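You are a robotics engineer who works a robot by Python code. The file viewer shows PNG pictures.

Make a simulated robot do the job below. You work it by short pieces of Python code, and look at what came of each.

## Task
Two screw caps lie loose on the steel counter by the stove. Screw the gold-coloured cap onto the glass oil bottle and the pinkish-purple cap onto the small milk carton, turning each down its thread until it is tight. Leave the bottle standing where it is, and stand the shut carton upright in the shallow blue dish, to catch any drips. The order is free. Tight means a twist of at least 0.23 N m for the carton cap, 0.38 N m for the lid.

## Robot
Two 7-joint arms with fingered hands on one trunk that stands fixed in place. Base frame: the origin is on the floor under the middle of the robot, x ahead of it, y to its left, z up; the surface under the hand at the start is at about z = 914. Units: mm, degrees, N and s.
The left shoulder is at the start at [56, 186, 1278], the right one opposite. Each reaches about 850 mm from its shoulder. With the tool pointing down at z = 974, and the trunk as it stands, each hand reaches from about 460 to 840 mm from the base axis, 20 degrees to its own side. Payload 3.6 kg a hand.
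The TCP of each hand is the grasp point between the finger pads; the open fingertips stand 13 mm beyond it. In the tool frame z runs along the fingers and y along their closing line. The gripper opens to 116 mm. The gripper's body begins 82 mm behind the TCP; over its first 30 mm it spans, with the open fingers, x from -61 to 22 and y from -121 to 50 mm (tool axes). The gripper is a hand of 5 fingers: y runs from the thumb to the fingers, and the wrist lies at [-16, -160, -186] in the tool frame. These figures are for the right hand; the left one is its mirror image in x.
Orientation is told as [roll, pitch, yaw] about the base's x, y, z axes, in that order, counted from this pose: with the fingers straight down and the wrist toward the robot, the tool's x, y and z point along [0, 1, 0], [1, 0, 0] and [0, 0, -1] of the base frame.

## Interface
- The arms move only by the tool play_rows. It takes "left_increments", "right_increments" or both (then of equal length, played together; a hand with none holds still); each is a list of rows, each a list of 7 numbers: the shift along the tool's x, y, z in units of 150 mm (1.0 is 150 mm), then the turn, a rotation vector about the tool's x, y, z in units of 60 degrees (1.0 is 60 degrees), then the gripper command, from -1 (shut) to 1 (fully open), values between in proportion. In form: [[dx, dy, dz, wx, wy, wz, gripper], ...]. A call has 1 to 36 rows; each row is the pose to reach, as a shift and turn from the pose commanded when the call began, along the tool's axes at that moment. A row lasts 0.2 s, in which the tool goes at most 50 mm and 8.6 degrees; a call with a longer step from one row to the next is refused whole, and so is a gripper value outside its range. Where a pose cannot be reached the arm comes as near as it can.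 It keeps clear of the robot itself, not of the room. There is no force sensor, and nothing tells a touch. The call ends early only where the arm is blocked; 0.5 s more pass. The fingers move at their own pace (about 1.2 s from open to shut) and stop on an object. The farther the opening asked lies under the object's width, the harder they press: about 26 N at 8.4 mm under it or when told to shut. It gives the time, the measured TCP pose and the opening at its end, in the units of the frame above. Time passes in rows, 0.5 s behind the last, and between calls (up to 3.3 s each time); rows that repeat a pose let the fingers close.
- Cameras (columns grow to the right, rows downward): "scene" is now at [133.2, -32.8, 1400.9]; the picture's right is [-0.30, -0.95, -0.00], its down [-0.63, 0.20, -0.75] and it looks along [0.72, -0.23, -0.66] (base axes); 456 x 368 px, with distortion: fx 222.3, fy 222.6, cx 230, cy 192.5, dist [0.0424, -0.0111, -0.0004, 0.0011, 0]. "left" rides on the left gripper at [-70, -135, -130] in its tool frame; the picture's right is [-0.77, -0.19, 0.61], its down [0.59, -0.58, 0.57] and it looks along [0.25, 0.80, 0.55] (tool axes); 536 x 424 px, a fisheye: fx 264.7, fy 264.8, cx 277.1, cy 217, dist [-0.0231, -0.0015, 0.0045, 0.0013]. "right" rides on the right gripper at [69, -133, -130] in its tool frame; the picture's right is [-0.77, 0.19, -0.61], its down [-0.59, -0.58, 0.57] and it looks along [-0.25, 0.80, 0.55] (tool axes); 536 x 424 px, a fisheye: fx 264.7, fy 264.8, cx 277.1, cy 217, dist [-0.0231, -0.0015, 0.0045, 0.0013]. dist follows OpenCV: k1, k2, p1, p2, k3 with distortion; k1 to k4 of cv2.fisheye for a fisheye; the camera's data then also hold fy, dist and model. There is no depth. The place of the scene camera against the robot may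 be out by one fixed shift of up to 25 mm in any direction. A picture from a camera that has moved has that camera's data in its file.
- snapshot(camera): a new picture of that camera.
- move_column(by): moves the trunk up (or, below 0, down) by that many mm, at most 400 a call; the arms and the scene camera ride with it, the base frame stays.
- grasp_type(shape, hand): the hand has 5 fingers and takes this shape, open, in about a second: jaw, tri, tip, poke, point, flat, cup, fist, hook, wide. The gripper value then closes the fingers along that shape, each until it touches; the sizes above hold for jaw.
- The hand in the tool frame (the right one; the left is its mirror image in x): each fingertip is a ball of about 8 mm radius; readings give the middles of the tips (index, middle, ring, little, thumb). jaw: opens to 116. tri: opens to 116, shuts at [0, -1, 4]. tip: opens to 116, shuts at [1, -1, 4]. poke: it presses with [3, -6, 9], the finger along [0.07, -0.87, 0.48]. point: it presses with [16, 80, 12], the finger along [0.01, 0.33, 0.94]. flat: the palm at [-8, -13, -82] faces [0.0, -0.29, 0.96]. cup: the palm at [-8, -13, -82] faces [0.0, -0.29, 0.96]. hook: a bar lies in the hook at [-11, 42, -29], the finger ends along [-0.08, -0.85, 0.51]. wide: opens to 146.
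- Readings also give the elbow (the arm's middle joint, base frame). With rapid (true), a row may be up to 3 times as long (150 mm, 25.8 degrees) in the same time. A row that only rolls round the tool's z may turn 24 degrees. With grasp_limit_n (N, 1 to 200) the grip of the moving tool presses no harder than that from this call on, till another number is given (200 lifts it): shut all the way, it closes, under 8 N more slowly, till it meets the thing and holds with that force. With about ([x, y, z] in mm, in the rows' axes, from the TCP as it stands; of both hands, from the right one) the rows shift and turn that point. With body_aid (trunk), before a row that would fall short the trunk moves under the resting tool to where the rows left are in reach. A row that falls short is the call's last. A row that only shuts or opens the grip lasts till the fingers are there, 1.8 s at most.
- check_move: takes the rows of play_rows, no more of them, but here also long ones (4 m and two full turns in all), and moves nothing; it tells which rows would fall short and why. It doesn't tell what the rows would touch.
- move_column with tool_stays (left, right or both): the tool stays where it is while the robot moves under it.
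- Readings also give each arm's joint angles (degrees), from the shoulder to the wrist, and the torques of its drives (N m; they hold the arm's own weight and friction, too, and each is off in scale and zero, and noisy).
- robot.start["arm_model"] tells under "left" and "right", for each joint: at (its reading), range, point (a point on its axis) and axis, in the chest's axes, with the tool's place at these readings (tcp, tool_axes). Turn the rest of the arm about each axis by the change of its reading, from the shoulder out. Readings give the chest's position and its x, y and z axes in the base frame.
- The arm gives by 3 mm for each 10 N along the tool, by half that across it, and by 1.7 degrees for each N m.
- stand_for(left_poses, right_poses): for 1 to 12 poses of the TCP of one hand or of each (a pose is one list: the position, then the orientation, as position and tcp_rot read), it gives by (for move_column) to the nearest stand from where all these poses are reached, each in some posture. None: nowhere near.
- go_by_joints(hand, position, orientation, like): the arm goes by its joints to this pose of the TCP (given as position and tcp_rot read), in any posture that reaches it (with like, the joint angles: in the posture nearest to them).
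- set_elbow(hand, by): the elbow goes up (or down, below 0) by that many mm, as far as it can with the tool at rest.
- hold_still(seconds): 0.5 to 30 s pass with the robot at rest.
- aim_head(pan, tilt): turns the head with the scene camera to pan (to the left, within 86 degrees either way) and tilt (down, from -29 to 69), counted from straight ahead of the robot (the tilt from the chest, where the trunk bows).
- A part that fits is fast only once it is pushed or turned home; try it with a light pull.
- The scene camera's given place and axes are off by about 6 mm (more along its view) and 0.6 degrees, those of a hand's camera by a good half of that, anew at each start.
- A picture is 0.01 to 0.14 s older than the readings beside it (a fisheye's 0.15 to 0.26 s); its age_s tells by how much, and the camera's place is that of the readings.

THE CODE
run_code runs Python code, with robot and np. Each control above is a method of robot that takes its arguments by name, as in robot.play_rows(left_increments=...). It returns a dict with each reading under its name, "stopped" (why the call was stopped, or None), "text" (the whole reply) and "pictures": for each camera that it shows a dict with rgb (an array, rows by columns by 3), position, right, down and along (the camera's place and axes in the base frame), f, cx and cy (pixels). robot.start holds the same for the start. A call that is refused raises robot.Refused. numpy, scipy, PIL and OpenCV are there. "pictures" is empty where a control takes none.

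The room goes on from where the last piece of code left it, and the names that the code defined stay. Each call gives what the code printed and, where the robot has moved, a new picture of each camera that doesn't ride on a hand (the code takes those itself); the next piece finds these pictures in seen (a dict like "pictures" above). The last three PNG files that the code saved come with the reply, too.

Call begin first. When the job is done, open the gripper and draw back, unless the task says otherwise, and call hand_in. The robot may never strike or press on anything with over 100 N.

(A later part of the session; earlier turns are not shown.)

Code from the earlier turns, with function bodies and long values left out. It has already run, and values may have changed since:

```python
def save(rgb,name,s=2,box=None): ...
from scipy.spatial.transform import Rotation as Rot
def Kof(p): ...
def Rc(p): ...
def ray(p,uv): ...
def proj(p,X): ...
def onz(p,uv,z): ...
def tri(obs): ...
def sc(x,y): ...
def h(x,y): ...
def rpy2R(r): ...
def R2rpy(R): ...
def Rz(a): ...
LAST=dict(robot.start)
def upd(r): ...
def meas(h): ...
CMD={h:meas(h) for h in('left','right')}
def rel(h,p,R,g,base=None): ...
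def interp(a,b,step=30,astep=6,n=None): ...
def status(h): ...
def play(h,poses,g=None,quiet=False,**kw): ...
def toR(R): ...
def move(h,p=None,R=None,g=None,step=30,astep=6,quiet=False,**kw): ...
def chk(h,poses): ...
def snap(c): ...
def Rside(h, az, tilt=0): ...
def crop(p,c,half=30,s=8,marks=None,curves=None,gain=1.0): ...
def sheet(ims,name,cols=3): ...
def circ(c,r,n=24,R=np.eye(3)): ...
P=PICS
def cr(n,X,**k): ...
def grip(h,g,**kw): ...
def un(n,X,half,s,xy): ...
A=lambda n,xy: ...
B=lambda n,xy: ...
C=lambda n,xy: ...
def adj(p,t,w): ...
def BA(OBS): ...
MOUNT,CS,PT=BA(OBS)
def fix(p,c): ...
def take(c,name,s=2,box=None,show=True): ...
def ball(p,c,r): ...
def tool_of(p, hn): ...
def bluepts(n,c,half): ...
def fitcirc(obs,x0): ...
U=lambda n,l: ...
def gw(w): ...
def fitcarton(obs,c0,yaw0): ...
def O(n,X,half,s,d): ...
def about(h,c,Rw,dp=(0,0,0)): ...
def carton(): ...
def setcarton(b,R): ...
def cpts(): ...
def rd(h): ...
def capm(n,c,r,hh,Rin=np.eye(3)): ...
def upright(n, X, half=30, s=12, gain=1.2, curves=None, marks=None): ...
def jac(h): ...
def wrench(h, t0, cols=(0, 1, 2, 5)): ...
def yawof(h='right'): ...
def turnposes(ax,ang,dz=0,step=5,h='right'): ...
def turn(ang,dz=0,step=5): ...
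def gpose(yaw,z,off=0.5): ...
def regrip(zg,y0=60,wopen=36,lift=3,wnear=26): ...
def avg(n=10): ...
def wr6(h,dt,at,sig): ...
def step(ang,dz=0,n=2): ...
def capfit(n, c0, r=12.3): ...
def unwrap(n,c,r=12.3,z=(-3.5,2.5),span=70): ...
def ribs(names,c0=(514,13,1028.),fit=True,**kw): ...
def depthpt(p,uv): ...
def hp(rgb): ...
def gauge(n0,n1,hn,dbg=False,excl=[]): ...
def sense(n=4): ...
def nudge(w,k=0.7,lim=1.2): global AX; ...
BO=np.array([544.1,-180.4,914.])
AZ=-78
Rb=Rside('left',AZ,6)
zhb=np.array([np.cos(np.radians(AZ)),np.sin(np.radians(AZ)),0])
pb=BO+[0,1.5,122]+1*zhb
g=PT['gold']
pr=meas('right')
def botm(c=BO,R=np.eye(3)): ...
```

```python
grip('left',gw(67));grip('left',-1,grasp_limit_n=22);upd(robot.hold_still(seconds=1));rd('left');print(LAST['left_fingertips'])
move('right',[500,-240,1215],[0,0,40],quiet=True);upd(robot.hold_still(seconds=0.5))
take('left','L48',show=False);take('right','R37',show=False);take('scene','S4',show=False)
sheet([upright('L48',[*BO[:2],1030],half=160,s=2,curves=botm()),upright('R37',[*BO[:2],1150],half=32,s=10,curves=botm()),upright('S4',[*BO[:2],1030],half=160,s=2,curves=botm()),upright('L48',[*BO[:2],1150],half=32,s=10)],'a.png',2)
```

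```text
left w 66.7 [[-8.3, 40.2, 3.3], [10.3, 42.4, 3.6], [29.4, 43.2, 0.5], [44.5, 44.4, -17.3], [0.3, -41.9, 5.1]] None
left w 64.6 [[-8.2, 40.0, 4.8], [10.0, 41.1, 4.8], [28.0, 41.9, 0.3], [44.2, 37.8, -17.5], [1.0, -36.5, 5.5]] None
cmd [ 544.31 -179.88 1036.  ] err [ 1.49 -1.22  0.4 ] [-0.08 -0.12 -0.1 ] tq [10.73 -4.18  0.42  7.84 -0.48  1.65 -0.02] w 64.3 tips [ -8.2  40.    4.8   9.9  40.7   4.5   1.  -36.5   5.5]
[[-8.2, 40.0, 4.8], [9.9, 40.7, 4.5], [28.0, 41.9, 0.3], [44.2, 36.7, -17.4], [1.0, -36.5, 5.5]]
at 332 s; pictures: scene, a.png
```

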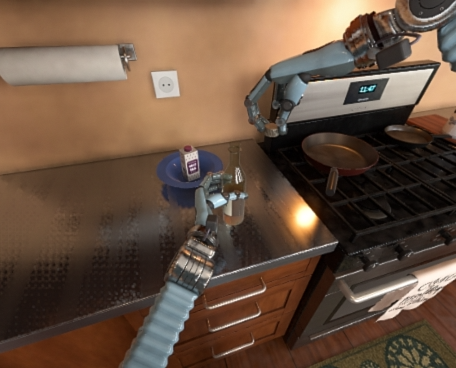

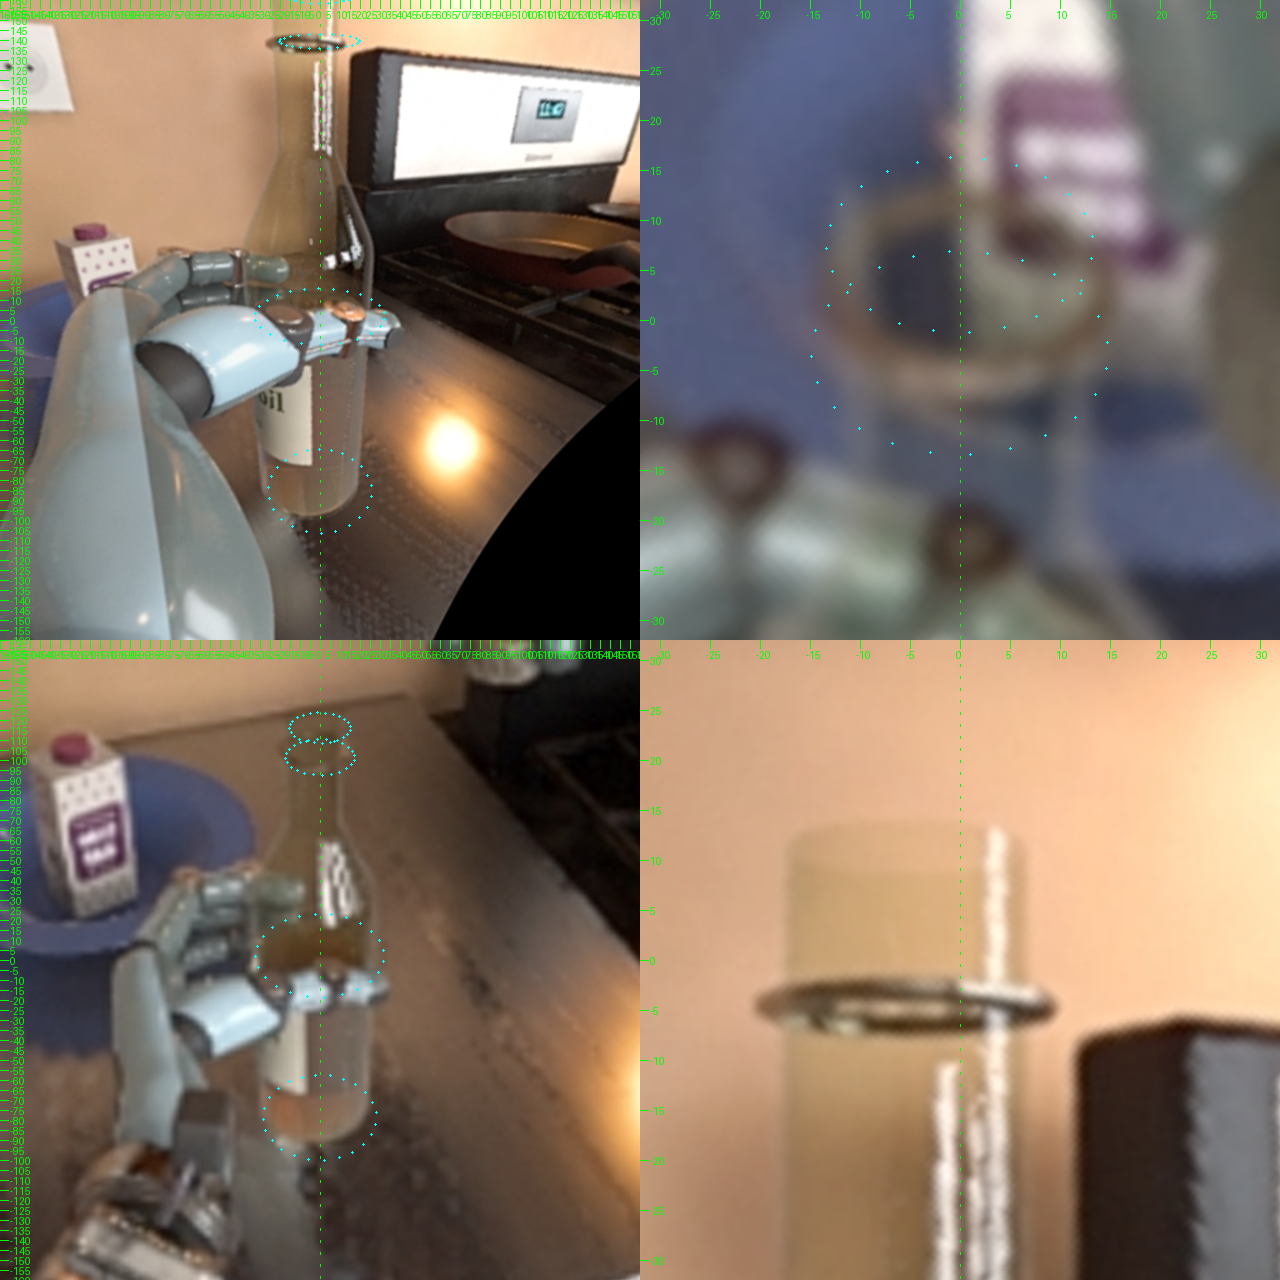

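```python
def upt(n,X,a,b_):
    p=P[n];o=np.array(p['position']);X=np.array(X,float);d=X-o;d/=np.linalg.norm(d);r=np.cross(d,[0,0,1]);r/=np.linalg.norm(r);dn=np.cross(d,r)
    return (p,proj(p,X+a*r-b_*dn))
X=[*BO[:2],1150]
rg,e=tri([upt('L48',X,-5.5,-4.5),upt('R37',X,0.3,2.6)]);print(rg,e,P['L48']['position'],P['R37']['position'])
MO=rg+[0,0,15.5]
CO=np.array([0.7,1.8,16.7])
Rr=rpy2R([0,0,50])
print(chk('right',[(MO+[0,0,27]-Rr@[CO[0],CO[1],0],rpy2R([0,0,y])) for y in(50,60,20,0,-20,-40,-50)]))
move('right',MO+[0,0,50]-Rr@[CO[0],CO[1],0],Rr,step=15,quiet=True)
move('right',MO+[0,0,10]-Rr@CO,Rr,step=6);upd(robot.hold_still(seconds=0.5))
take('left','L49',show=False);take('right','R38',show=False);pr=meas('right')
sheet([upright(n,MO,half=32,s=10,curves=[circ(rg,14),circ(MO,12)]+capm(pr,CO-[0,0,15.7],15.5,15.7)) for n in('L49','R38')],'a.png',2)
```

```text
[ 550.98 -177.63 1146.38] [0.4, 0.4] [ 387.74  -86.26 1119.26] [ 347.52 -275.99 1350.  ]
every row is in reach
right fingertips at the last pose, as now bent (base frame): [[571.0, -189.0, 1184.0], [556.0, -200.0, 1184.0], [514.0, -177.0, 1254.0], [504.0, -183.0, 1261.0], [538.0, -165.0, 1185.0]]
right p [ 549.8 -178.4 1189.1] rpy [ 0.1  0.1 49.9] err [-0.56  1.05  0.52] [-0.01  0.14 -0.1 ] w 24.4 elb [ 248.4 -429.4 1217.6] q [ 55.  64. -18.  97.  92. -77. -12.]
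at 336 s; pictures: scene, a.png
```

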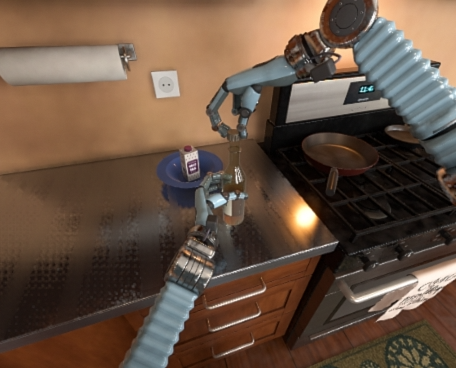

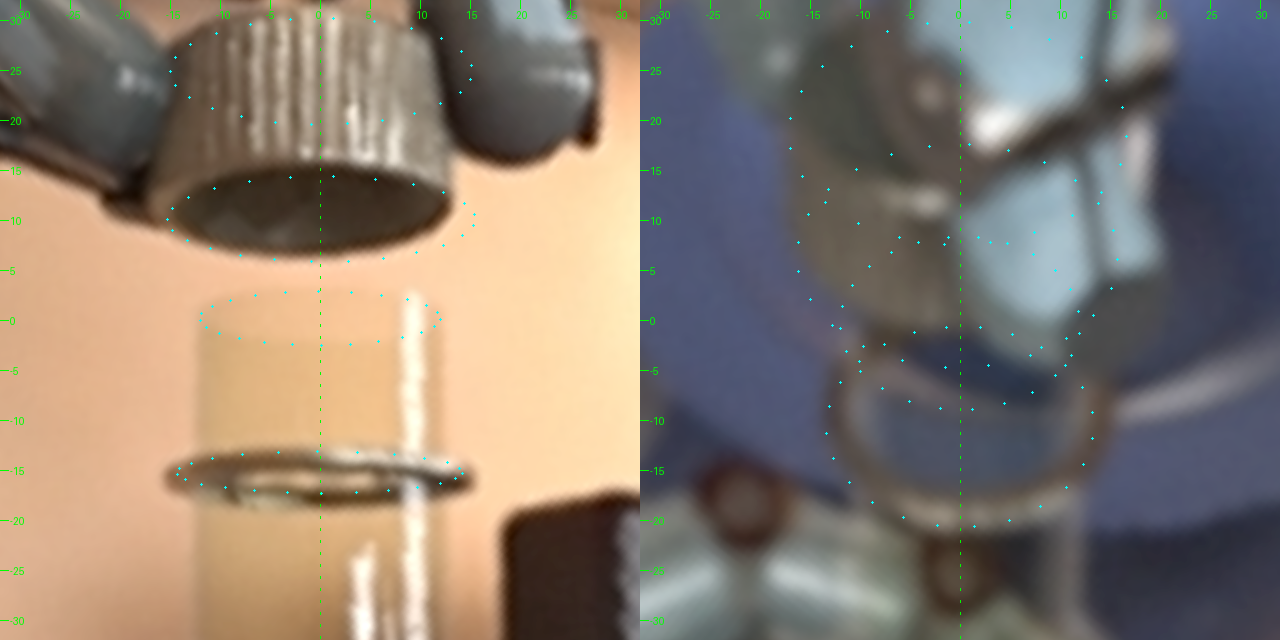

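```python
d=np.array([.873,-.488,0])
move('right',*about('right',MO+[0,0,11],Rot.from_rotvec(np.radians(2)*d).as_matrix(),[0,-2.3,0]),quiet=True)
move('right',CMD['right'][0]-[0,0,8],step=4,quiet=True);upd(robot.hold_still(seconds=0.5));rd('right')
take('left','L50',show=False);take('right','R39',show=False)
sheet([upright(n,MO,half=32,s=10) for n in('L50','R39')],'a.png',2)
```

```text
cmd [ 550.09 -182.23 1180.5 ] err [-0.49  0.03  0.5 ] [-0.11  0.13 -0.09] tq [12.88  5.6   9.59  1.8   0.37  1.28  0.2 ] w 24.4 tips [  8.7  21.    4.6  -8.4  19.5   5.3   1.3 -19.3   4.3]
at 338 s; pictures: scene, a.png
```

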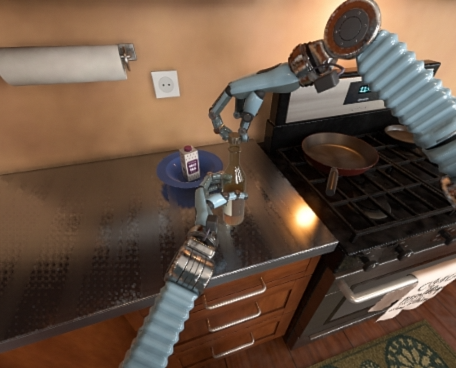

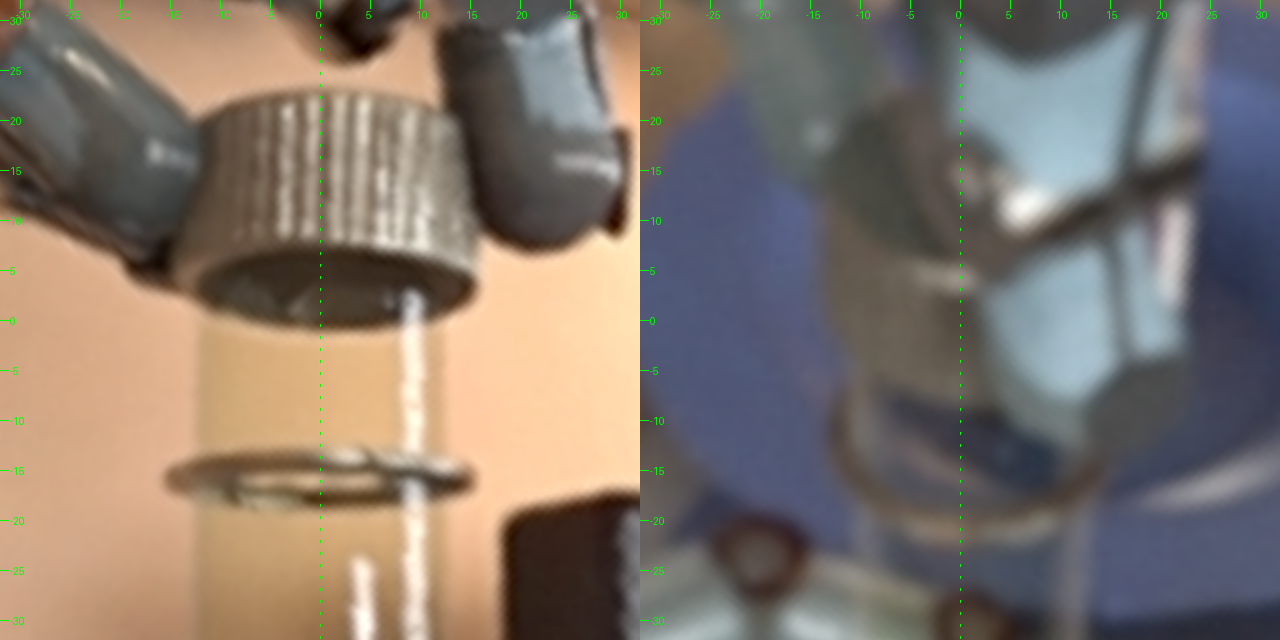

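```python
move('right',CMD['right'][0]+[0,0.6,-1],quiet=True)
T0=avg(2)[0].mean(0);p0=CMD['right'][0].copy()
for dz in (2,4,6,8,9.5,11,12,13,14,15,16,17,18):
    move('right',p0-[0,0,dz],quiet=True);LAST['right_joint torques']=avg(1)[0].mean(0);w=wrench('right',T0,cols=(0,1,2));print(dz,meas('right')[0],w,np.array(LAST['right_joint torques'])-T0,LAST['right_width'])
    if w[2]<-4: break
take('left','L51',show=False);take('right','R40',show=False)
sheet([upright(n,MO,half=32,s=10) for n in('L51','R40')],'a.png',2)
```

```text
2 [ 549.1 -181.5 1178. ] [-0.35 -0.1   0.23] [-0.03 -0.05  0.22 -0.04  0.04 -0.04  0.03] 24.4
4 [ 549.2 -181.  1175.2] [-0.36 -0.2   0.37] [ 0.04  0.2   0.1   0.13  0.03 -0.02  0.03] 24.4
6 [ 549.  -182.3 1173.3] [-0.83 -0.26  0.43] [-0.1   0.3   0.08  0.25  0.11 -0.08  0.02] 24.4
8 [ 549.9 -181.5 1170.6] [-0.06 -0.17  0.16] [-0.1   0.15  0.09  0.06 -0.02  0.    0.01] 24.4
9.5 [ 549.9 -182.8 1171.8] [-0.59 -0.92 -0.  ] [-0.05  0.12  0.15 -0.28 -0.09 -0.21  0.02] 24.3
11 [ 548.3 -182.3 1168.7] [-1.67 -1.07 -0.01] [-0.94  0.71 -0.04  0.24  0.07 -0.35  0.05] 24.2
12 [ 548.3 -181.8 1168.4] [-1.23 -0.74 -2.68] [-1.41  0.22 -1.48 -0.28 -0.05 -0.69 -0.03] 24.2
13 [ 548.5 -181.8 1168.2] [-0.44 -0.72 -4.35] [-2.12 -0.21 -1.85 -0.25 -0.32 -0.85 -0.01] 24.2
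at 348 s; pictures: scene, a.png
```

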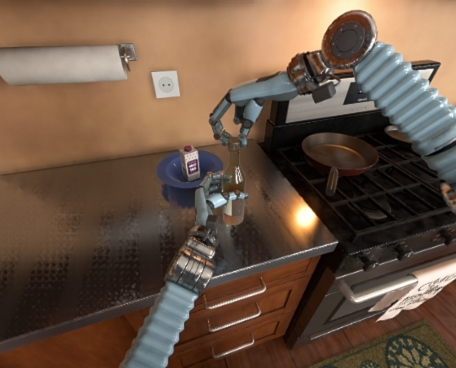

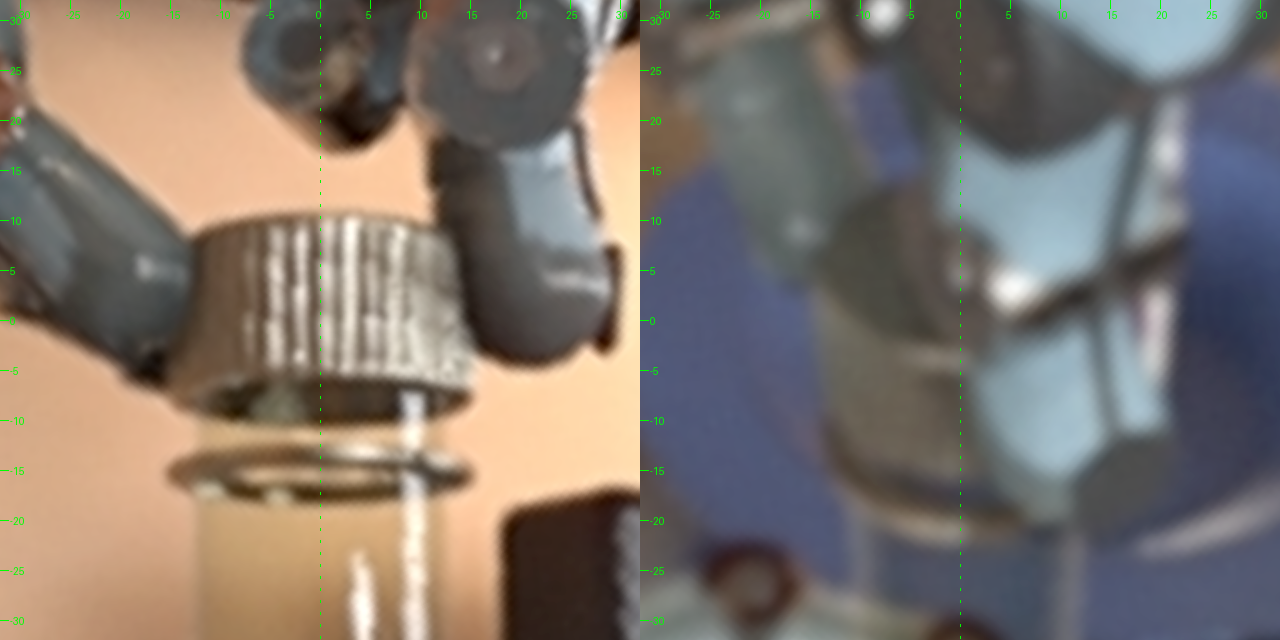

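```python
AX=CMD['right'][0]+CMD['right'][1]@[0.8,2.4,6];print(AX)
CAPP=MO.copy()
print(chk('right',turnposes(AX,-100,step=10)))
TL0=avg(3)[1].mean(0)
for i in range(6):
    turn(-15,-0.2);print('   L force',wrench('left',TL0,cols=(0,1,2)))
status('right')
take('left','L52',show=False);take('right','R41',show=False)
sheet([upright(n,MO,half=32,s=10) for n in('L52','R41')],'a.png',2)
```

```text
[ 551.12 -179.1  1160.6 ]
every row is in reach
right fingertips at the last pose, as now bent (base frame): [[570.0, -188.0, 1162.0], [554.0, -200.0, 1162.0], [511.0, -174.0, 1230.0], [500.0, -180.0, 1237.0], [537.0, -164.0, 1162.0]]
yaw 35.0 err [-0.57 -0.02  2.2 ] [ 0.1  -0.1   0.01] tq [10.08  5.86  8.53  0.85 -0.45  0.72  0.23] w 24.4 tips [  9.6  20.9   4.6  -9.   19.8   4.7  -0.5 -17.9   3.7] Ltq [-0.41  1.64  0.02]
   L force [ 1.43 -1.22 -1.17]
yaw 20.0 err [-0.46 -0.32  2.  ] [ 0.33 -0.24  0.01] tq [10.63  5.3   7.93  0.16 -0.7   0.37  0.19] w 24.5 tips [  9.6  20.9   4.6  -8.6  20.3   3.7  -0.4 -18.6   3.1] Ltq [-0.48  1.74  0.05]
   L force [ 1.17 -0.55 -0.71]
yaw 5.0 err [ 0.1  -1.04  1.9 ] [ 0.34 -0.21  0.02] tq [11.11  4.47  7.83 -0.57 -0.91  0.36  0.13] w 24.4 tips [  9.6  20.9   4.6  -8.6  20.3   3.7  -0.4 -18.6   3.1] Ltq [-0.38  1.71  0.04]
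   L force [-0.38  0.2  -0.9 ]
yaw -10.0 err [ 0.39 -0.43  1.5 ] [ 0.26 -0.39  0.12] tq [11.64  3.86  7.82 -0.06 -1.06  0.28  0.15] w 24.4 tips [  9.6  20.6   4.6  -8.6  20.3   3.7  -0.4 -18.6   3.1] Ltq [-0.35  1.76  0.02]
   L force [-0.44 -0.29 -0.91]
yaw -25.0 err [ 0.99 -0.64  2.2 ] [ 0.1  -0.08 -0.19] tq [12.34  3.29  7.62 -0.5  -0.96  0.11  0.23] w 24.4 tips [  9.3  20.4   5.5  -8.7  19.2   5.5   2.3 -18.6   3.5] Ltq [-0.26  1.83  0.02]
   L force [ 1.2  -2.39 -0.96]
yaw -40.0 err [ 1.21 -0.93  2.1 ] [-0.04 -0.4  -0.19] tq [12.44  2.97  7.49 -1.54 -0.71 -0.17  0.13] w 23.8 tips [  9.3  20.4   5.5  -8.7  19.2   5.5  -0.1 -18.9   4.8] Ltq [-0.35  1.86  0.02]
   L force [-0.24 -0.38 -0.56]
right p [ 549.8 -179.  1167.4] rpy [  0.6  -2.3 -40.2] err [ 1.21 -0.93  2.1 ] [-0.04 -0.4  -0.19] w 23.8 elb [ 318.6 -356.2 1303.9] q [  85.   56.  -61.  114.   49. -116.  102.]
at 355 s; pictures: scene, a.png
```

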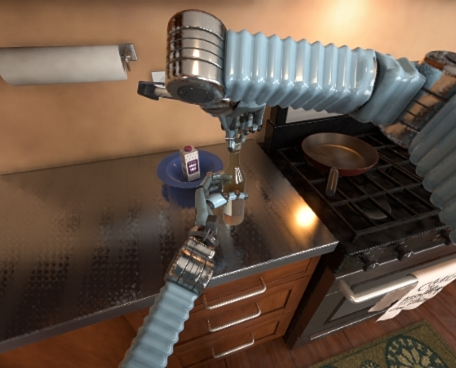

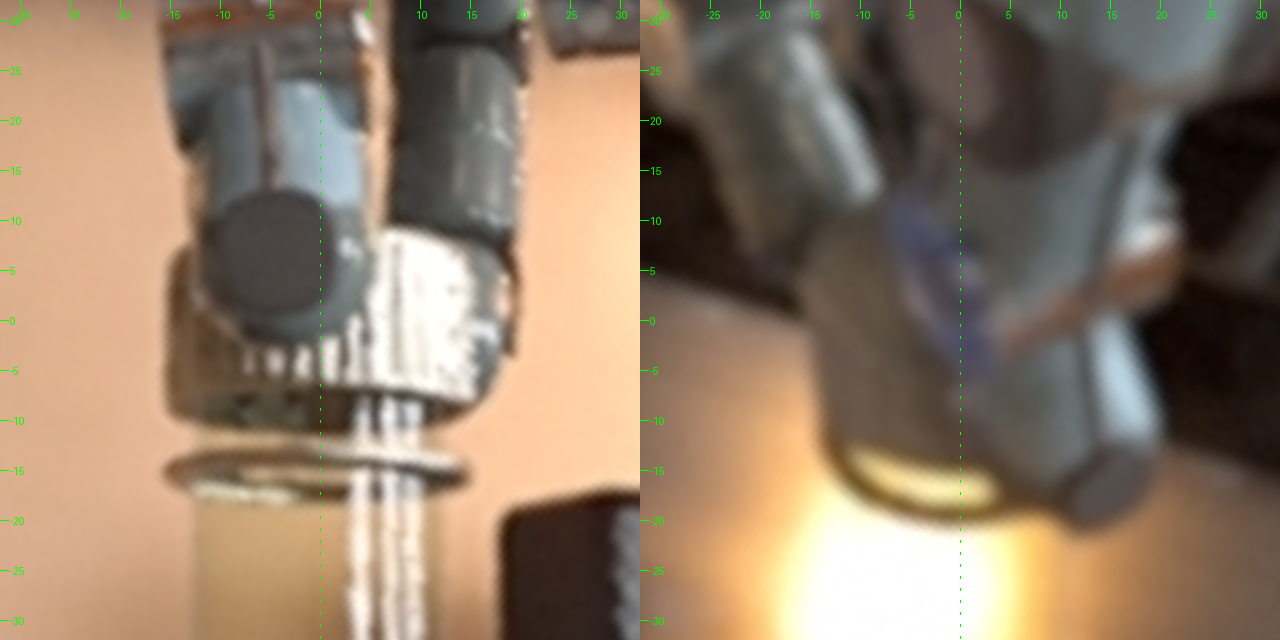

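```python
def gpose(yaw,z,off=(-0.5,-1.8)):
    R=rpy2R([0,0,yaw]);return np.array([AX[0],AX[1],z])+R@[off[0],off[1],0],R
EX=[([551,-178,1000],50),([551,-178,1080],45),([551,-178,1190],80),([500,-220,1280],90)]
def regrip(zg,y0=60,wopen=44,wnear=35,lim=14):
    grip('right',gw(wopen));y=yawof()
    move('right',*gpose(y,zg+2),quiet=True)
    play('right',[gpose(yy,zg+2) for yy in np.linspace(y,y0,int(abs(y0-y)/8)+2)[1:]],quiet=True)
    move('right',*gpose(y0,zg),quiet=True);rd('right')
    grip('right',gw(wnear))
    global TL0,T0
    T,TL=avg(3);T0=T.mean(0);TL0=TL.mean(0);take('left','G0',show=False)
    grip('right',-1,grasp_limit_n=lim);upd(robot.hold_still(seconds=0.7));rd('right')
def stroke(total,st=15,pitch=4.0):
    for i in range(int(total/st)):
        e=turn(-st,-pitch*st/360);take('left','G1',show=False);gg=gauge('G0','G1','left',excl=EX);print('   L force',wrench('left',TL0,cols=(0,1,2)),gg)
        if LAST['right_joint torques'][6]>0.3 or gg[0][5]<-0.25: print('rising');return True
    return False
regrip(1164.5)
take('left','L53',show=False)
stroke(96,12)
take('left','L54',show=False)
sheet([upright(n,MO,half=24,s=10) for n in('G0','L53','L54')],'a.png',3)
```

```text
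right w 44.2 [[9.1, 29.6, 5.1], [-8.4, 29.9, 4.9], [-25.6, -25.9, -53.7], [-37.1, -30.6, -61.1], [-0.4, -29.7, 4.7]] None
cmd [ 550.65 -180.91 1164.5 ] err [ 0.25 -0.09  0.5 ] [ 0.05  0.09 -0.3 ] tq [12.49  4.84 10.81 -0.58  0.69  1.13  0.17] w 44.0 tips [  9.1  29.6   5.1  -9.6  28.7   4.6  -0.4 -29.7   4.7]
right w 34.8 [[8.8, 25.4, 4.6], [-8.1, 24.9, 3.5], [-25.5, -27.0, -50.9], [-37.5, -29.7, -60.6], [-0.2, -25.8, 4.2]] None
right w 25.1 [[9.0, 21.2, 5.3], [-8.1, 21.3, 4.1], [-24.7, -27.1, -53.2], [-37.2, -29.0, -62.4], [0.1, -19.8, 3.5]] None
cmd [ 550.65 -180.91 1164.5 ] err [0.65 0.01 0.5 ] [ 0.14  0.04 -0.3 ] tq [12.85  4.79 10.34 -1.08  0.66  0.89  0.21] w 25.3 tips [  9.   21.2   5.3  -9.8  20.8   5.6   0.1 -19.8   3.5]
yaw 48.0 err [ 0.21 -0.03  0.33] [0.14 0.01 0.1 ] tq [11.25  5.11 10.88 -1.62  0.27  1.08  0.19] w 24.6 tips [  8.8  21.1   5.2  -9.8  20.8   5.6  -1.9 -18.9   4.9] Ltq [-0.35  1.61  0.03]
   L force [-0.75  0.62 -0.01] (array([ 0.08, -0.16, -0.27, -0.01, -0.17, -0.09]), 132, 173)
yaw 36.0 err [-1.16 -1.74 -0.23] [ 0.28 -0.04 -0.1 ] tq [10.76  4.83 10.55 -1.91 -0.13  1.01  0.12] w 24.6 tips [  8.8  21.1   5.2  -9.8  20.8   5.6  -1.9 -18.9   4.9] Ltq [-0.59  1.65  0.03]
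   L force [-1.31  1.87  0.37] (array([ 0.16, -0.14,  0.2 ,  0.05,  0.  , -0.05]), 136, 173)
yaw 24.0 err [ 0.52  0.19 -0.3 ] [ 0.21 -0.23 -0.2 ] tq [11.32  4.45 10.01 -2.22 -0.7   0.79  0.19] w 24.3 tips [  8.8  21.1   5.2  -9.2  19.9   3.8  -1.9 -18.9   4.9] Ltq [-0.41  1.48 -0.01]
   L force [-0.75  0.94 -0.48] (array([ 0.1 , -0.24,  0.12,  0.05, -0.03, -0.07]), 125, 173)
yaw 12.0 err [-1.06  1.06  0.83] [ 0.28 -0.35  0.2 ] tq [11.47  3.58 10.27 -3.08 -1.03  0.53  0.2 ] w 24.2 tips [  8.8  21.1   5.2  -8.4  19.9   3.9  -1.9 -18.9   4.9] Ltq [-0.65  1.75  0.07]
   L force [-0.35  1.75  0.8 ] (array([ 0.12, -0.26,  0.14,  0.02, -0.  , -0.06]), 136, 173)
yaw -0.0 err [ 0.28 -0.8  -0.53] [-0.  -0.1 -0.1] tq [11.92  3.49  9.63 -2.9  -1.21  0.17  0.15] w 24.2 tips [  8.8  21.1   5.2  -8.4  19.9   3.9  -1.9 -18.9   4.9] Ltq [-0.46  1.65  0.01]
   L force [-1.17  1.16  0.02] (array([ 0.1 , -0.11,  0.01,  0.04, -0.02, -0.04]), 135, 173)
yaw -12.0 err [-0.06 -0.69 -0.2 ] [ 0.13 -0.34  0.  ] tq [12.45  3.27  9.3  -2.54 -1.32  0.23  0.18] w 24.3 tips [  8.8  21.1   5.2  -8.8  21.6   5.4  -0.2 -19.1   4.8] Ltq [-0.35  1.73  0.  ]
   L force [-0.72 -0.15 -0.23] (array([ 0.22, -0.07,  0.09,  0.03,  0.03, -0.04]), 123, 173)
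yaw -24.0 err [ 1.13  0.72 -0.27] [-0.07 -0.41  0.1 ] tq [13.05  3.18  9.05 -2.17 -1.39 -0.18  0.14] w 24.3 tips [  8.8  21.1   5.2  -8.8  21.6   5.4  -0.2 -18.5   4.8] Ltq [-0.35  1.42  0.01]
   L force [ 0.24 -0.26 -1.  ] (array([-0.19, -0.06,  0.3 ,  0.03, -0.07, -0.07]), 135, 173)
yaw -36.0 err [ 0.53  0.04 -0.23] [-0.32 -0.27  0.1 ] tq [12.94  3.08  9.09 -2.07 -1.3  -0.48  0.09] w 24.3 tips [  8.8  21.1   5.2  -8.8  21.6   5.4  -0.2 -18.5   4.8] Ltq [-0.55  1.47  0.04]
   L force [-0.6   1.87 -0.43] (array([-0.33, -0.08,  0.24, -0.  , -0.02, -0.06]), 127, 173)
at 374 s; pictures: scene, a.png
```

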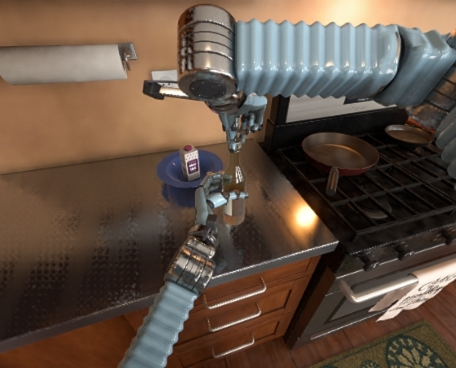

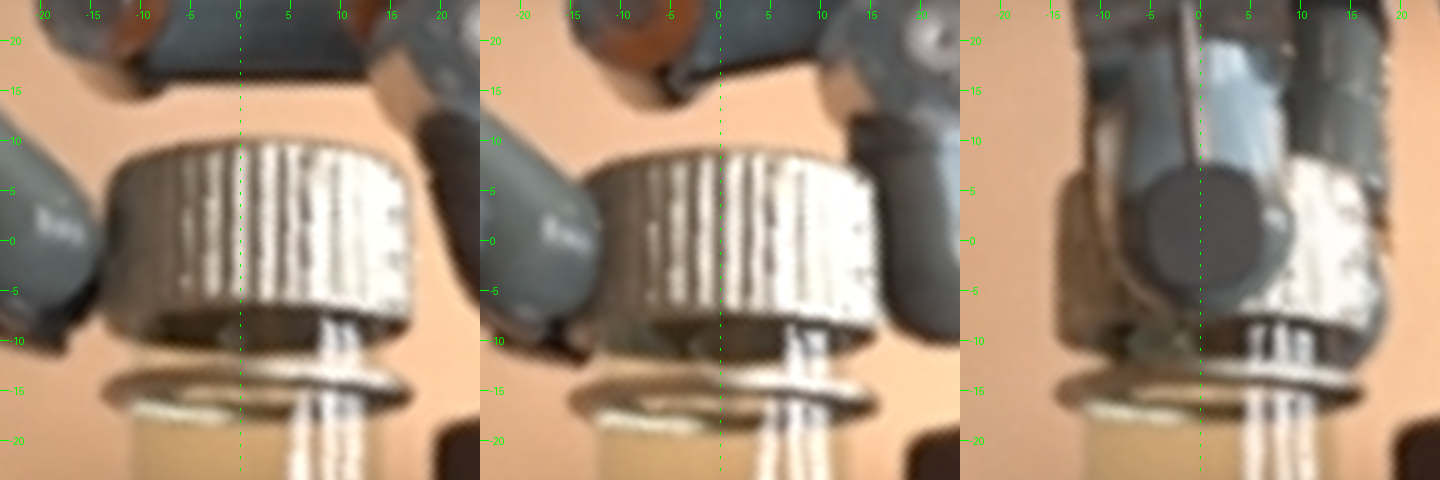

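```python
regrip(1163.5,lim=200)
take('left','L55',show=False)
stroke(96,12)
take('left','L56',show=False)
sheet([upright(n,MO,half=24,s=10) for n in('G0','L55','L56')],'a.png',3)
```

```text
right w 43.8 [[9.1, 29.6, 4.9], [-8.1, 31.0, 3.7], [-26.3, -25.7, -53.8], [-37.4, -27.3, -64.5], [0.0, -29.8, 4.6]] None
cmd [ 550.65 -180.91 1163.5 ] err [ 0.85  0.01 -0.1 ] [0.19 0.12 0.  ] tq [12.26  4.31 10.76 -1.8   0.7   0.97  0.19] w 43.5 tips [  9.1  29.6   4.9  -8.1  31.    3.7   0.  -29.8   4.6]
right w 33.4 [[8.5, 24.7, 5.3], [-9.3, 24.8, 4.2], [-25.0, -25.9, -51.6], [-35.6, -28.6, -60.0], [-0.1, -24.8, 4.0]] None
right w 25.2 [[9.7, 20.9, 3.8], [-9.5, 21.8, 4.2], [-25.2, -26.9, -57.6], [-35.8, -29.6, -66.6], [0.3, -17.0, 4.4]] None
cmd [ 550.65 -180.91 1163.5 ] err [ 0.85  0.31 -0.3 ] [ 0.53 -0.08  0.  ] tq [12.74  4.84 11.28 -1.98  0.62  1.    0.18] w 25.0 tips [  9.7  20.9   3.8 -10.1  22.2   4.1   0.3 -17.    4.4]
yaw 48.0 err [-1.29 -1.33  0.73] [ 0.16 -0.42 -0.  ] tq [12.57  4.78 11.26 -2.28  0.17  1.38  0.22] w 25.0 tips [  9.7  20.9   3.8 -10.2  21.7   5.3  -1.6 -17.1   3.5] Ltq [-0.49  1.65 -0.05]
   L force [-2.1   1.56 -0.26] (array([ 0.18,  0.35,  0.25, -0.01,  0.26, -0.04]), 124, 153)
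yaw 36.0 err [-0.66 -1.84  0.57] [ 0.21 -0.46 -0.2 ] tq [11.5   4.48 10.26 -3.28 -0.35  1.    0.2 ] w 24.7 tips [  9.7  20.9   3.8  -9.   21.9   3.7  -0.3 -17.3   3.9] Ltq [-0.53  1.28 -0.06]
   L force [ 1.55 -0.05 -1.19] (array([ 0.06,  0.02,  0.4 , -0.  ,  0.28, -0.1 ]), 109, 153)
yaw 24.0 err [-0.58 -1.41  0.6 ] [ 0.3  -0.19  0.1 ] tq [11.87  3.92 10.94 -3.5  -0.65  0.95  0.21] w 24.5 tips [  9.7  20.9   3.8  -9.   21.9   3.7   0.3 -16.3   5.6] Ltq [-0.42  1.09 -0.08]
   L force [ 0.64  0.48 -2.09] (array([-0.2 , -0.17,  0.48, -0.02,  0.17, -0.13]), 115, 153)
yaw 12.0 err [-1.76 -1.74 -0.27] [ 0.16 -0.27  0.  ] tq [11.66  4.26 11.43 -2.85 -1.14  0.77  0.27] w 24.5 tips [  9.7  20.9   3.8  -9.   21.9   3.7   0.3 -16.3   5.6] Ltq [-0.66  1.16 -0.02]
   L force [ 0.65  2.06 -1.25] (array([-0.01, -0.11,  0.4 , -0.01,  0.21, -0.1 ]), 113, 153)
yaw -0.0 err [-2.02 -1.8  -0.33] [-0.1 -0.1 -0.1] tq [11.59  3.24  9.56 -3.12 -0.97 -0.1   0.15] w 24.5 tips [  9.7  20.9   3.8  -9.   21.9   3.7   0.3 -16.3   5.6] Ltq [-0.71  1.22  0.03]
   L force [ 1.48  1.74 -0.97] (array([ 0.26, -0.37,  0.6 ,  0.02,  0.24, -0.12]), 108, 153)
yaw -12.0 err [-0.16  0.01 -0.5 ] [ 0.25 -0.26  0.  ] tq [13.01  3.24 10.26 -3.15 -1.45 -0.23  0.22] w 24.5 tips [  9.7  20.9   3.8  -9.   21.9   3.7   0.3 -16.3   5.6] Ltq [-0.5   1.05 -0.01]
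   L force [ 2.66 -0.01 -1.91] (array([ 0.02,  0.03,  0.51,  0.01,  0.19, -0.09]), 117, 153)
yaw -24.0 err [-0.47  0.02 -0.37] [-0.02 -0.54  0.3 ] tq [13.18  3.78 10.22 -2.43 -1.67 -0.58  0.32] w 24.1 tips [ 10.   20.    4.   -9.   21.9   3.7  -1.4 -16.5   4.5] Ltq [-0.51  0.82 -0.01]
   L force [ 3.7  -0.27 -2.54] (array([-0.24,  0.29,  0.49, -0.03,  0.17, -0.31]), 115, 153)
rising
at 392 s; pictures: scene, a.png
```

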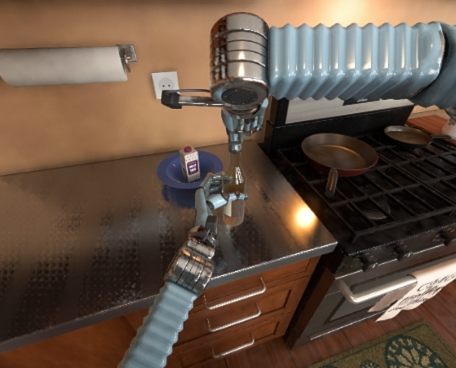

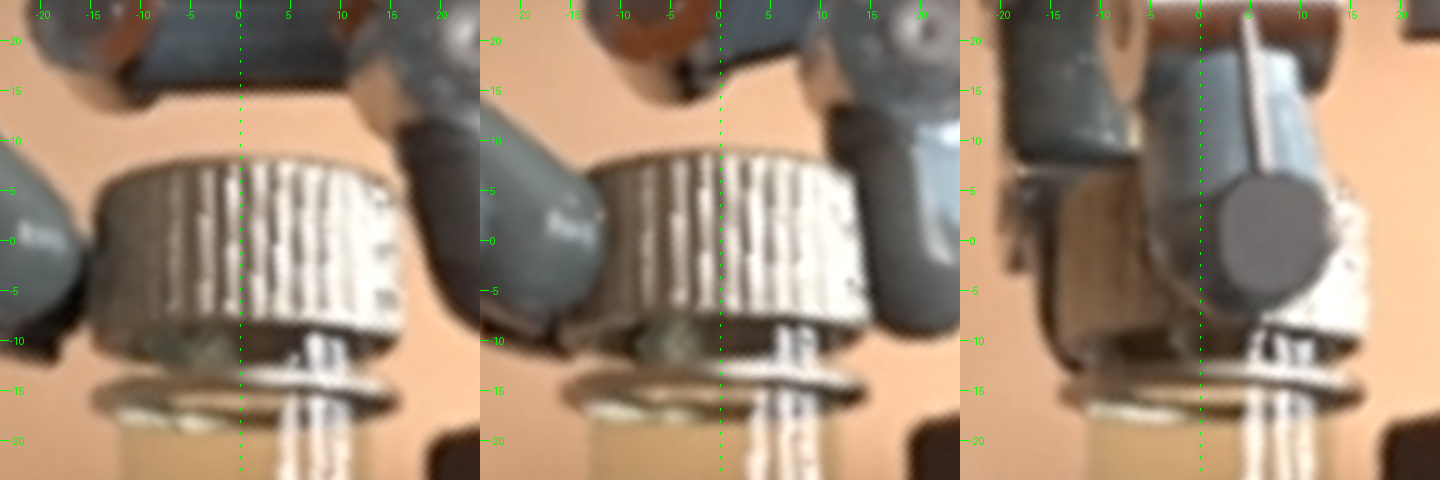

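```python
regrip(1162.5,y0=50,lim=200)
def sense(n=2):
    T,TL=avg(n);LAST['left_joint torques']=TL.mean(0);w=wrench('left',TL0,cols=(0,1,2));take('left','G1',show=False);g=gauge('G0','G1','left',excl=EX)
    print('  Lforce',w,'gauge',g,'j7 %.2f'%T.mean(0)[6],'twist %.2f'%(-g[0][5]/1.7));return w,g[0]
w,g_=sense();ims=[upright('G0',MO,half=24,s=7),upright('G1',MO,half=24,s=7)];best=0
for i in range(10):
    turn(-4,0,step=2);w,g_=sense(2)
    ims.append(upright('G1',MO,half=24,s=7))
    t=np.array(LAST['right_fingertips'])
    if t[0][1]<15 or g_[5]>best+0.1 or g_[5]<-0.95: break
    best=min(best,g_[5])
sheet(ims,'a.png',4)
```

```text
right w 43.4 [[9.7, 29.3, 5.4], [-8.7, 30.1, 5.6], [-25.8, -25.6, -53.5], [-37.4, -30.4, -60.4], [0.1, -29.9, 5.2]] None
cmd [ 550.35 -180.8  1162.5 ] err [ 0.15 -0.7   0.5 ] [ 0.01 -0.14 -0.3 ] tq [12.29  3.96 10.92 -2.24  0.44  1.11  0.12] w 43.5 tips [  9.7  29.3   5.4  -8.7  30.1   5.6   0.1 -29.9   5.2]
right w 32.7 [[9.6, 25.5, 3.4], [-9.7, 24.4, 3.8], [-24.4, -26.0, -50.6], [-37.4, -29.3, -59.1], [-0.4, -24.4, 4.7]] None
right w 13.6 [[9.7, 19.8, 3.7], [-9.5, 21.8, 4.3], [-25.7, -27.1, -59.0], [-36.6, -29.6, -66.9], [-0.7, -17.2, 4.7]] None
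cmd [ 550.35 -180.8  1162.5 ] err [ 0.45 -0.3   0.2 ] [ 0.01 -0.14 -0.2 ] tq [12.21  4.96 11.52 -2.02  0.34  1.45  0.14] w 24.1 tips [  8.4  19.8   4.9 -10.8  21.3   4.1   0.3 -17.9   5.2]
  Lforce [-1.03  0.03  0.38] gauge (array([ 0.29,  0.05, -0.05,  0.02,  0.17, -0.  ]), 129, 166) j7 0.23 twist 0.00
yaw 46.0 err [ 0.37 -0.56  0.3 ] [ 0.22 -0.35  0.3 ] tq [12.69  5.22 11.51 -2.72  0.12  1.61  0.28] w 23.5 tips [  9.6  18.9   4.1  -9.3  21.3   5.1   0.  -17.6   4.2] Ltq [-0.26  1.35  0.  ]
  Lforce [-1.81  0.75 -0.41] gauge (array([ 0.3 , -0.06,  0.08,  0.06,  0.18, -0.05]), 123, 166) j7 0.23 twist 0.03
yaw 42.0 err [-1.02 -0.13 -0.2 ] [-0.16 -0.28  0.3 ] tq [12.07  4.81 12.07 -3.5  -0.14  1.7   0.27] w 16.8 tips [  8.9  19.9   4.5 -10.   22.3   4.4   0.9 -16.8   3.9] Ltq [-0.41  1.09 -0.06]
  Lforce [ 0.3   0.39 -1.44] gauge (array([ 0.26, -0.23,  0.35,  0.05,  0.26, -0.23]), 117, 166) j7 0.25 twist 0.14
yaw 38.0 err [-0.91 -0.4  -0.2 ] [ 0.2 -0.1  0.3] tq [12.39  4.93 11.74 -3.41 -0.42  1.67  0.33] w 23.4 tips [  9.5  17.9   4.8  -9.   21.7   3.9   0.7 -17.4   4.9] Ltq [-0.43  0.92 -0.06]
  Lforce [ 0.29  0.67 -1.66] gauge (array([ 0.43, -0.14,  0.46,  0.03,  0.33, -0.34]), 113, 166) j7 0.29 twist 0.20
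yaw 34.0 err [-0.81 -0.38 -0.2 ] [ 0.33 -0.14  0.5 ] tq [12.71  4.95 11.63 -3.86 -0.65  1.48  0.35] w 23.3 tips [  9.5  17.9   4.8  -9.1  22.1   4.3  -1.4 -16.    4.7] Ltq [-0.5   0.97 -0.06]
  Lforce [-0.16  0.98 -1.85] gauge (array([ 0.44, -0.19,  0.57,  0.02,  0.35, -0.4 ]), 110, 166) j7 0.29 twist 0.23
yaw 30.0 err [-0.61 -0.17 -0.1 ] [ 0.05 -0.09  0.6 ] tq [12.06  5.2  11.52 -4.86 -0.86  1.17  0.31] w 23.5 tips [  9.1  17.5   3.3  -8.9  22.4   4.    0.3 -17.    5.9] Ltq [-0.5   1.06 -0.06]
  Lforce [-0.54  1.92 -1.86] gauge (array([ 0.44, -0.47,  0.8 ,  0.01,  0.36, -0.54]), 102, 166) j7 0.30 twist 0.32
yaw 26.0 err [-0.42 -0.36  0.  ] [0.18 0.09 0.3 ] tq [12.39  4.48 11.41 -4.58 -1.34  0.96  0.19] w 14.6 tips [  8.1  15.8   3.5  -8.9  22.4   4.    2.4 -16.3   5.3] Ltq [-0.74  0.58 -0.06]
  Lforce [ 0.07  2.81 -2.36] gauge (array([ 0.74, -1.21,  1.1 ,  0.11,  0.38, -0.35]), 85, 166) j7 0.20 twist 0.21
at 414 s; pictures: scene, a.png
```

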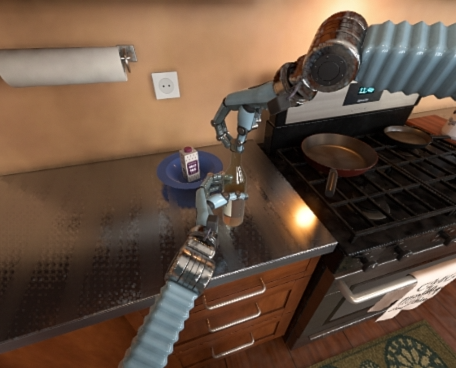

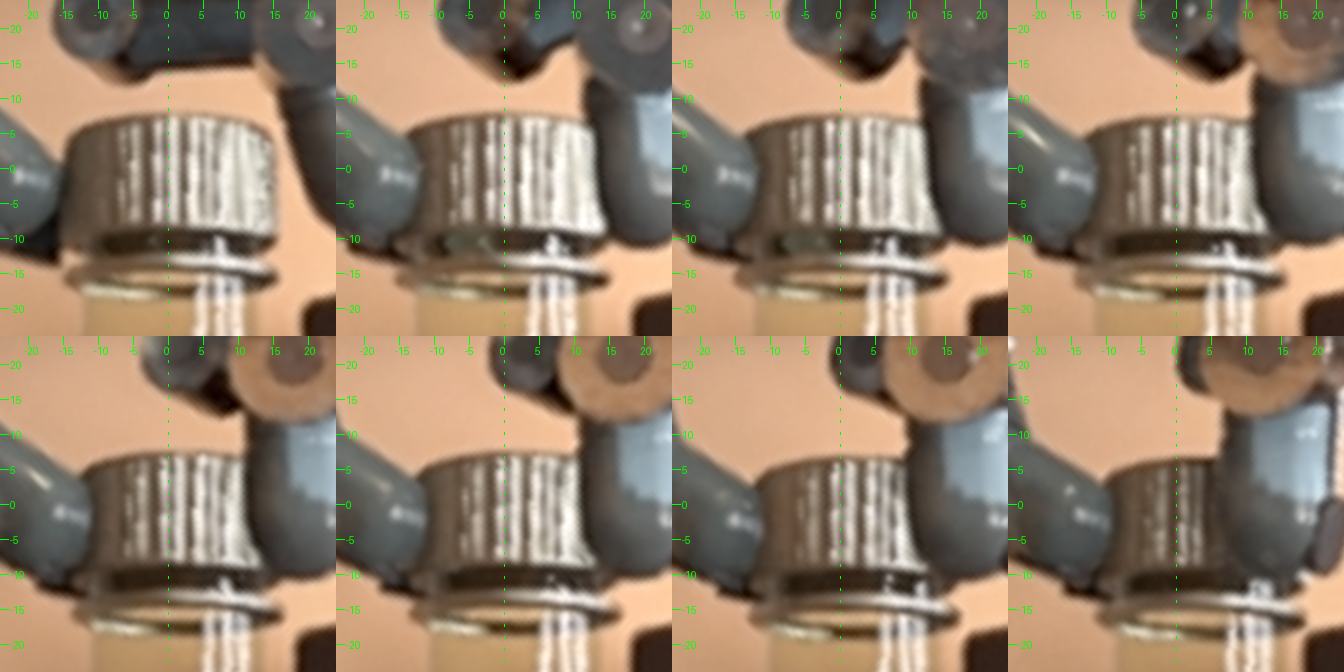

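```python
def attempt(off,zg=1162.5,y0=50,steps=(8,4,4,3,3,3,3,3,3),n=1,tag='a.png'):
    global TL0,T0
    grip('right',gw(46));y=yawof()
    play('right',[gpose(yy,zg,off) for yy in np.linspace(y,y0,int(abs(y0-y)/8)+2)[1:]],quiet=True)
    grip('right',gw(38))
    T,TL=avg(3);T0=T.mean(0);TL0=TL.mean(0);take('left','G0',show=False)
    grip('right',-1,grasp_limit_n=200);upd(robot.hold_still(seconds=1.0));rd('right')
    w,g_=sense(1);ims=[upright('G0',MO,half=24,s=7),upright('G1',MO,half=24,s=7)];best=0
    for s_ in steps:
        turn(-s_,0,step=4);w,g_=sense(n);ims.append(upright('G1',MO,half=24,s=7))
        t=np.array(LAST['right_fingertips'])
        if t[0][1]<14 or t[1][1]<14 or g_[5]>best+0.1 or g_[5]<-0.9 or np.hypot(*w[:2])>6: break
        best=min(best,g_[5])
    sheet(ims,tag,4)
attempt((-3.2,-2.5))
```

```text
right w 48.2 [[9.7, 31.1, 4.2], [-8.8, 31.6, 3.9], [-26.2, -26.6, -51.5], [-37.0, -28.5, -60.7], [0.0, -32.2, 4.8]] None
right w 38.2 [[8.6, 26.2, 4.8], [-9.6, 27.7, 5.7], [-25.8, -26.8, -51.5], [-36.8, -28.7, -61.4], [0.0, -27.2, 4.4]] None
right w 25.5 [[9.1, 22.5, 5.3], [-10.1, 21.6, 3.7], [-25.4, -26.9, -57.7], [-37.3, -28.8, -65.1], [-0.1, -18.2, 3.7]] None
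cmd [ 551.96 -183.07 1162.5 ] err [-0.16  0.47  0.5 ] [ 0.21  0.09 -0.1 ] tq [12.06  4.57 10.82 -2.51  0.24  1.1   0.17] w 25.4 tips [ 10.6  21.7   4.7 -10.1  21.6   3.7  -0.1 -18.2   3.7]
  Lforce [-1.35  0.08  0.3 ] gauge (array([ 0.18, -0.  , -0.16, -0.01,  0.02,  0.01]), 133, 150) j7 0.21 twist -0.00
yaw 42.0 err [0.4  0.55 0.7 ] [ 0.28 -0.01  0.2 ] tq [11.55  4.48 11.67 -3.47  0.02  1.41  0.22] w 24.8 tips [ 10.1  21.5   4.7 -10.1  22.1   5.2  -1.8 -19.    3.8] Ltq [-0.31  1.5  -0.06]
  Lforce [-1.96  0.72  0.35] gauge (array([ 0.17, -0.21, -0.22, -0.06,  0.06, -0.2 ]), 125, 150) j7 0.22 twist 0.12
yaw 38.0 err [0.28 0.96 0.7 ] [ 0.4  -0.19  0.3 ] tq [10.67  4.73 10.82 -3.22 -0.17  1.2   0.19] w 24.9 tips [ 10.1  21.5   4.7 -10.1  22.1   5.2  -1.8 -17.8   4.2] Ltq [-0.38  1.47 -0.06]
  Lforce [-1.23  0.64  0.39] gauge (array([ 0.01, -0.28, -0.21, -0.07,  0.05, -0.36]), 108, 150) j7 0.22 twist 0.21
yaw 34.0 err [0.26 0.25 0.6 ] [ 0.17 -0.25  0.5 ] tq [10.64  3.75 10.52 -3.15 -0.34  1.01  0.29] w 24.7 tips [  9.2  21.7   4.5  -9.8  19.6   4.9  -0.6 -17.9   3.1] Ltq [-0.56  1.66  0.  ]
  Lforce [ 0.49 -0.22  0.48] gauge (array([-0.22, -0.19, -0.2 , -0.08, -0.  , -0.33]), 118, 150) j7 0.28 twist 0.19
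yaw 31.0 err [-0.03  0.33  0.5 ] [ 0.27 -0.07  0.6 ] tq [10.83  3.83 10.55 -3.08 -0.02  1.02  0.31] w 24.5 tips [  9.2  21.7   4.5  -9.8  19.6   4.9  -0.6 -18.3   3.9] Ltq [-0.5   1.57  0.  ]
  Lforce [ 2.5  -0.43  0.58] gauge (array([-0.31, -0.27, -0.46, -0.12, -0.08, -0.46]), 114, 150) j7 0.39 twist 0.27
yaw 28.0 err [0.28 0.3  0.8 ] [ 0.23 -0.22  0.3 ] tq [11.15  3.74 10.01 -2.96 -0.5   0.71  0.35] w 24.7 tips [  9.2  21.7   4.5  -9.8  19.6   4.9   2.1 -17.8   2.8] Ltq [-0.73  1.41 -0.01]
  Lforce [0.95 0.9  0.55] gauge (array([-0.17, -0.39, -0.37, -0.1 , -0.05, -0.42]), 110, 150) j7 0.27 twist 0.24
yaw 25.0 err [0.59 0.05 1.  ] [0.27 0.13 0.6 ] tq [10.85  3.11  9.94 -3.15 -0.65  0.53  0.33] w 24.5 tips [  9.9  21.3   4.4  -9.8  19.6   4.9   1.3 -18.6   4. ] Ltq [-0.67  1.23 -0.02]
  Lforce [-0.04  1.65  0.07] gauge (array([-0.06, -0.89, -0.37, -0.09, -0.1 , -0.41]), 109, 150) j7 0.27 twist 0.24
yaw 22.0 err [0.1 0.4 1. ] [ 0.04 -0.09  0.3 ] tq [10.83  3.54  9.74 -4.27 -0.72  0.52  0.27] w 24.5 tips [  9.9  21.3   4.4  -9.7  21.3   5.5  -0.1 -17.8   3.8] Ltq [-0.55  1.03  0.02]
  Lforce [ 0.13  2.27 -0.5 ] gauge (array([-0.17, -0.85, -0.14, -0.09, -0.09, -0.52]), 104, 150) j7 0.30 twist 0.31
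yaw 19.0 err [0.6  0.24 0.9 ] [-0.03 -0.22  0.7 ] tq [10.92  3.57  9.39 -4.16 -1.05  0.19  0.32] w 24.5 tips [  9.9  21.3   4.4  -9.7  21.3   5.5  -0.1 -17.8   3.8] Ltq [-0.53  1.01  0.  ]
  Lforce [-0.09  2.37 -0.6 ] gauge (array([-0.07, -0.92, -0.1 , -0.07, -0.07, -0.58]), 103, 150) j7 0.30 twist 0.34
yaw 16.0 err [-0.9   0.36  0.7 ] [ 0.18 -0.26  0.8 ] tq [10.82  3.89  9.67 -4.39 -0.92  0.09  0.29] w 24.5 tips [  9.9  21.3   4.4  -9.7  21.3   5.5  -1.1 -18.3   4.2] Ltq [-0.54  0.9  -0.01]
  Lforce [ 0.19  2.26 -0.65] gauge (array([-0.11, -0.9 , -0.08, -0.08, -0.08, -0.6 ]), 101, 150) j7 0.31 twist 0.36
at 432 s; pictures: scene, a.png
```

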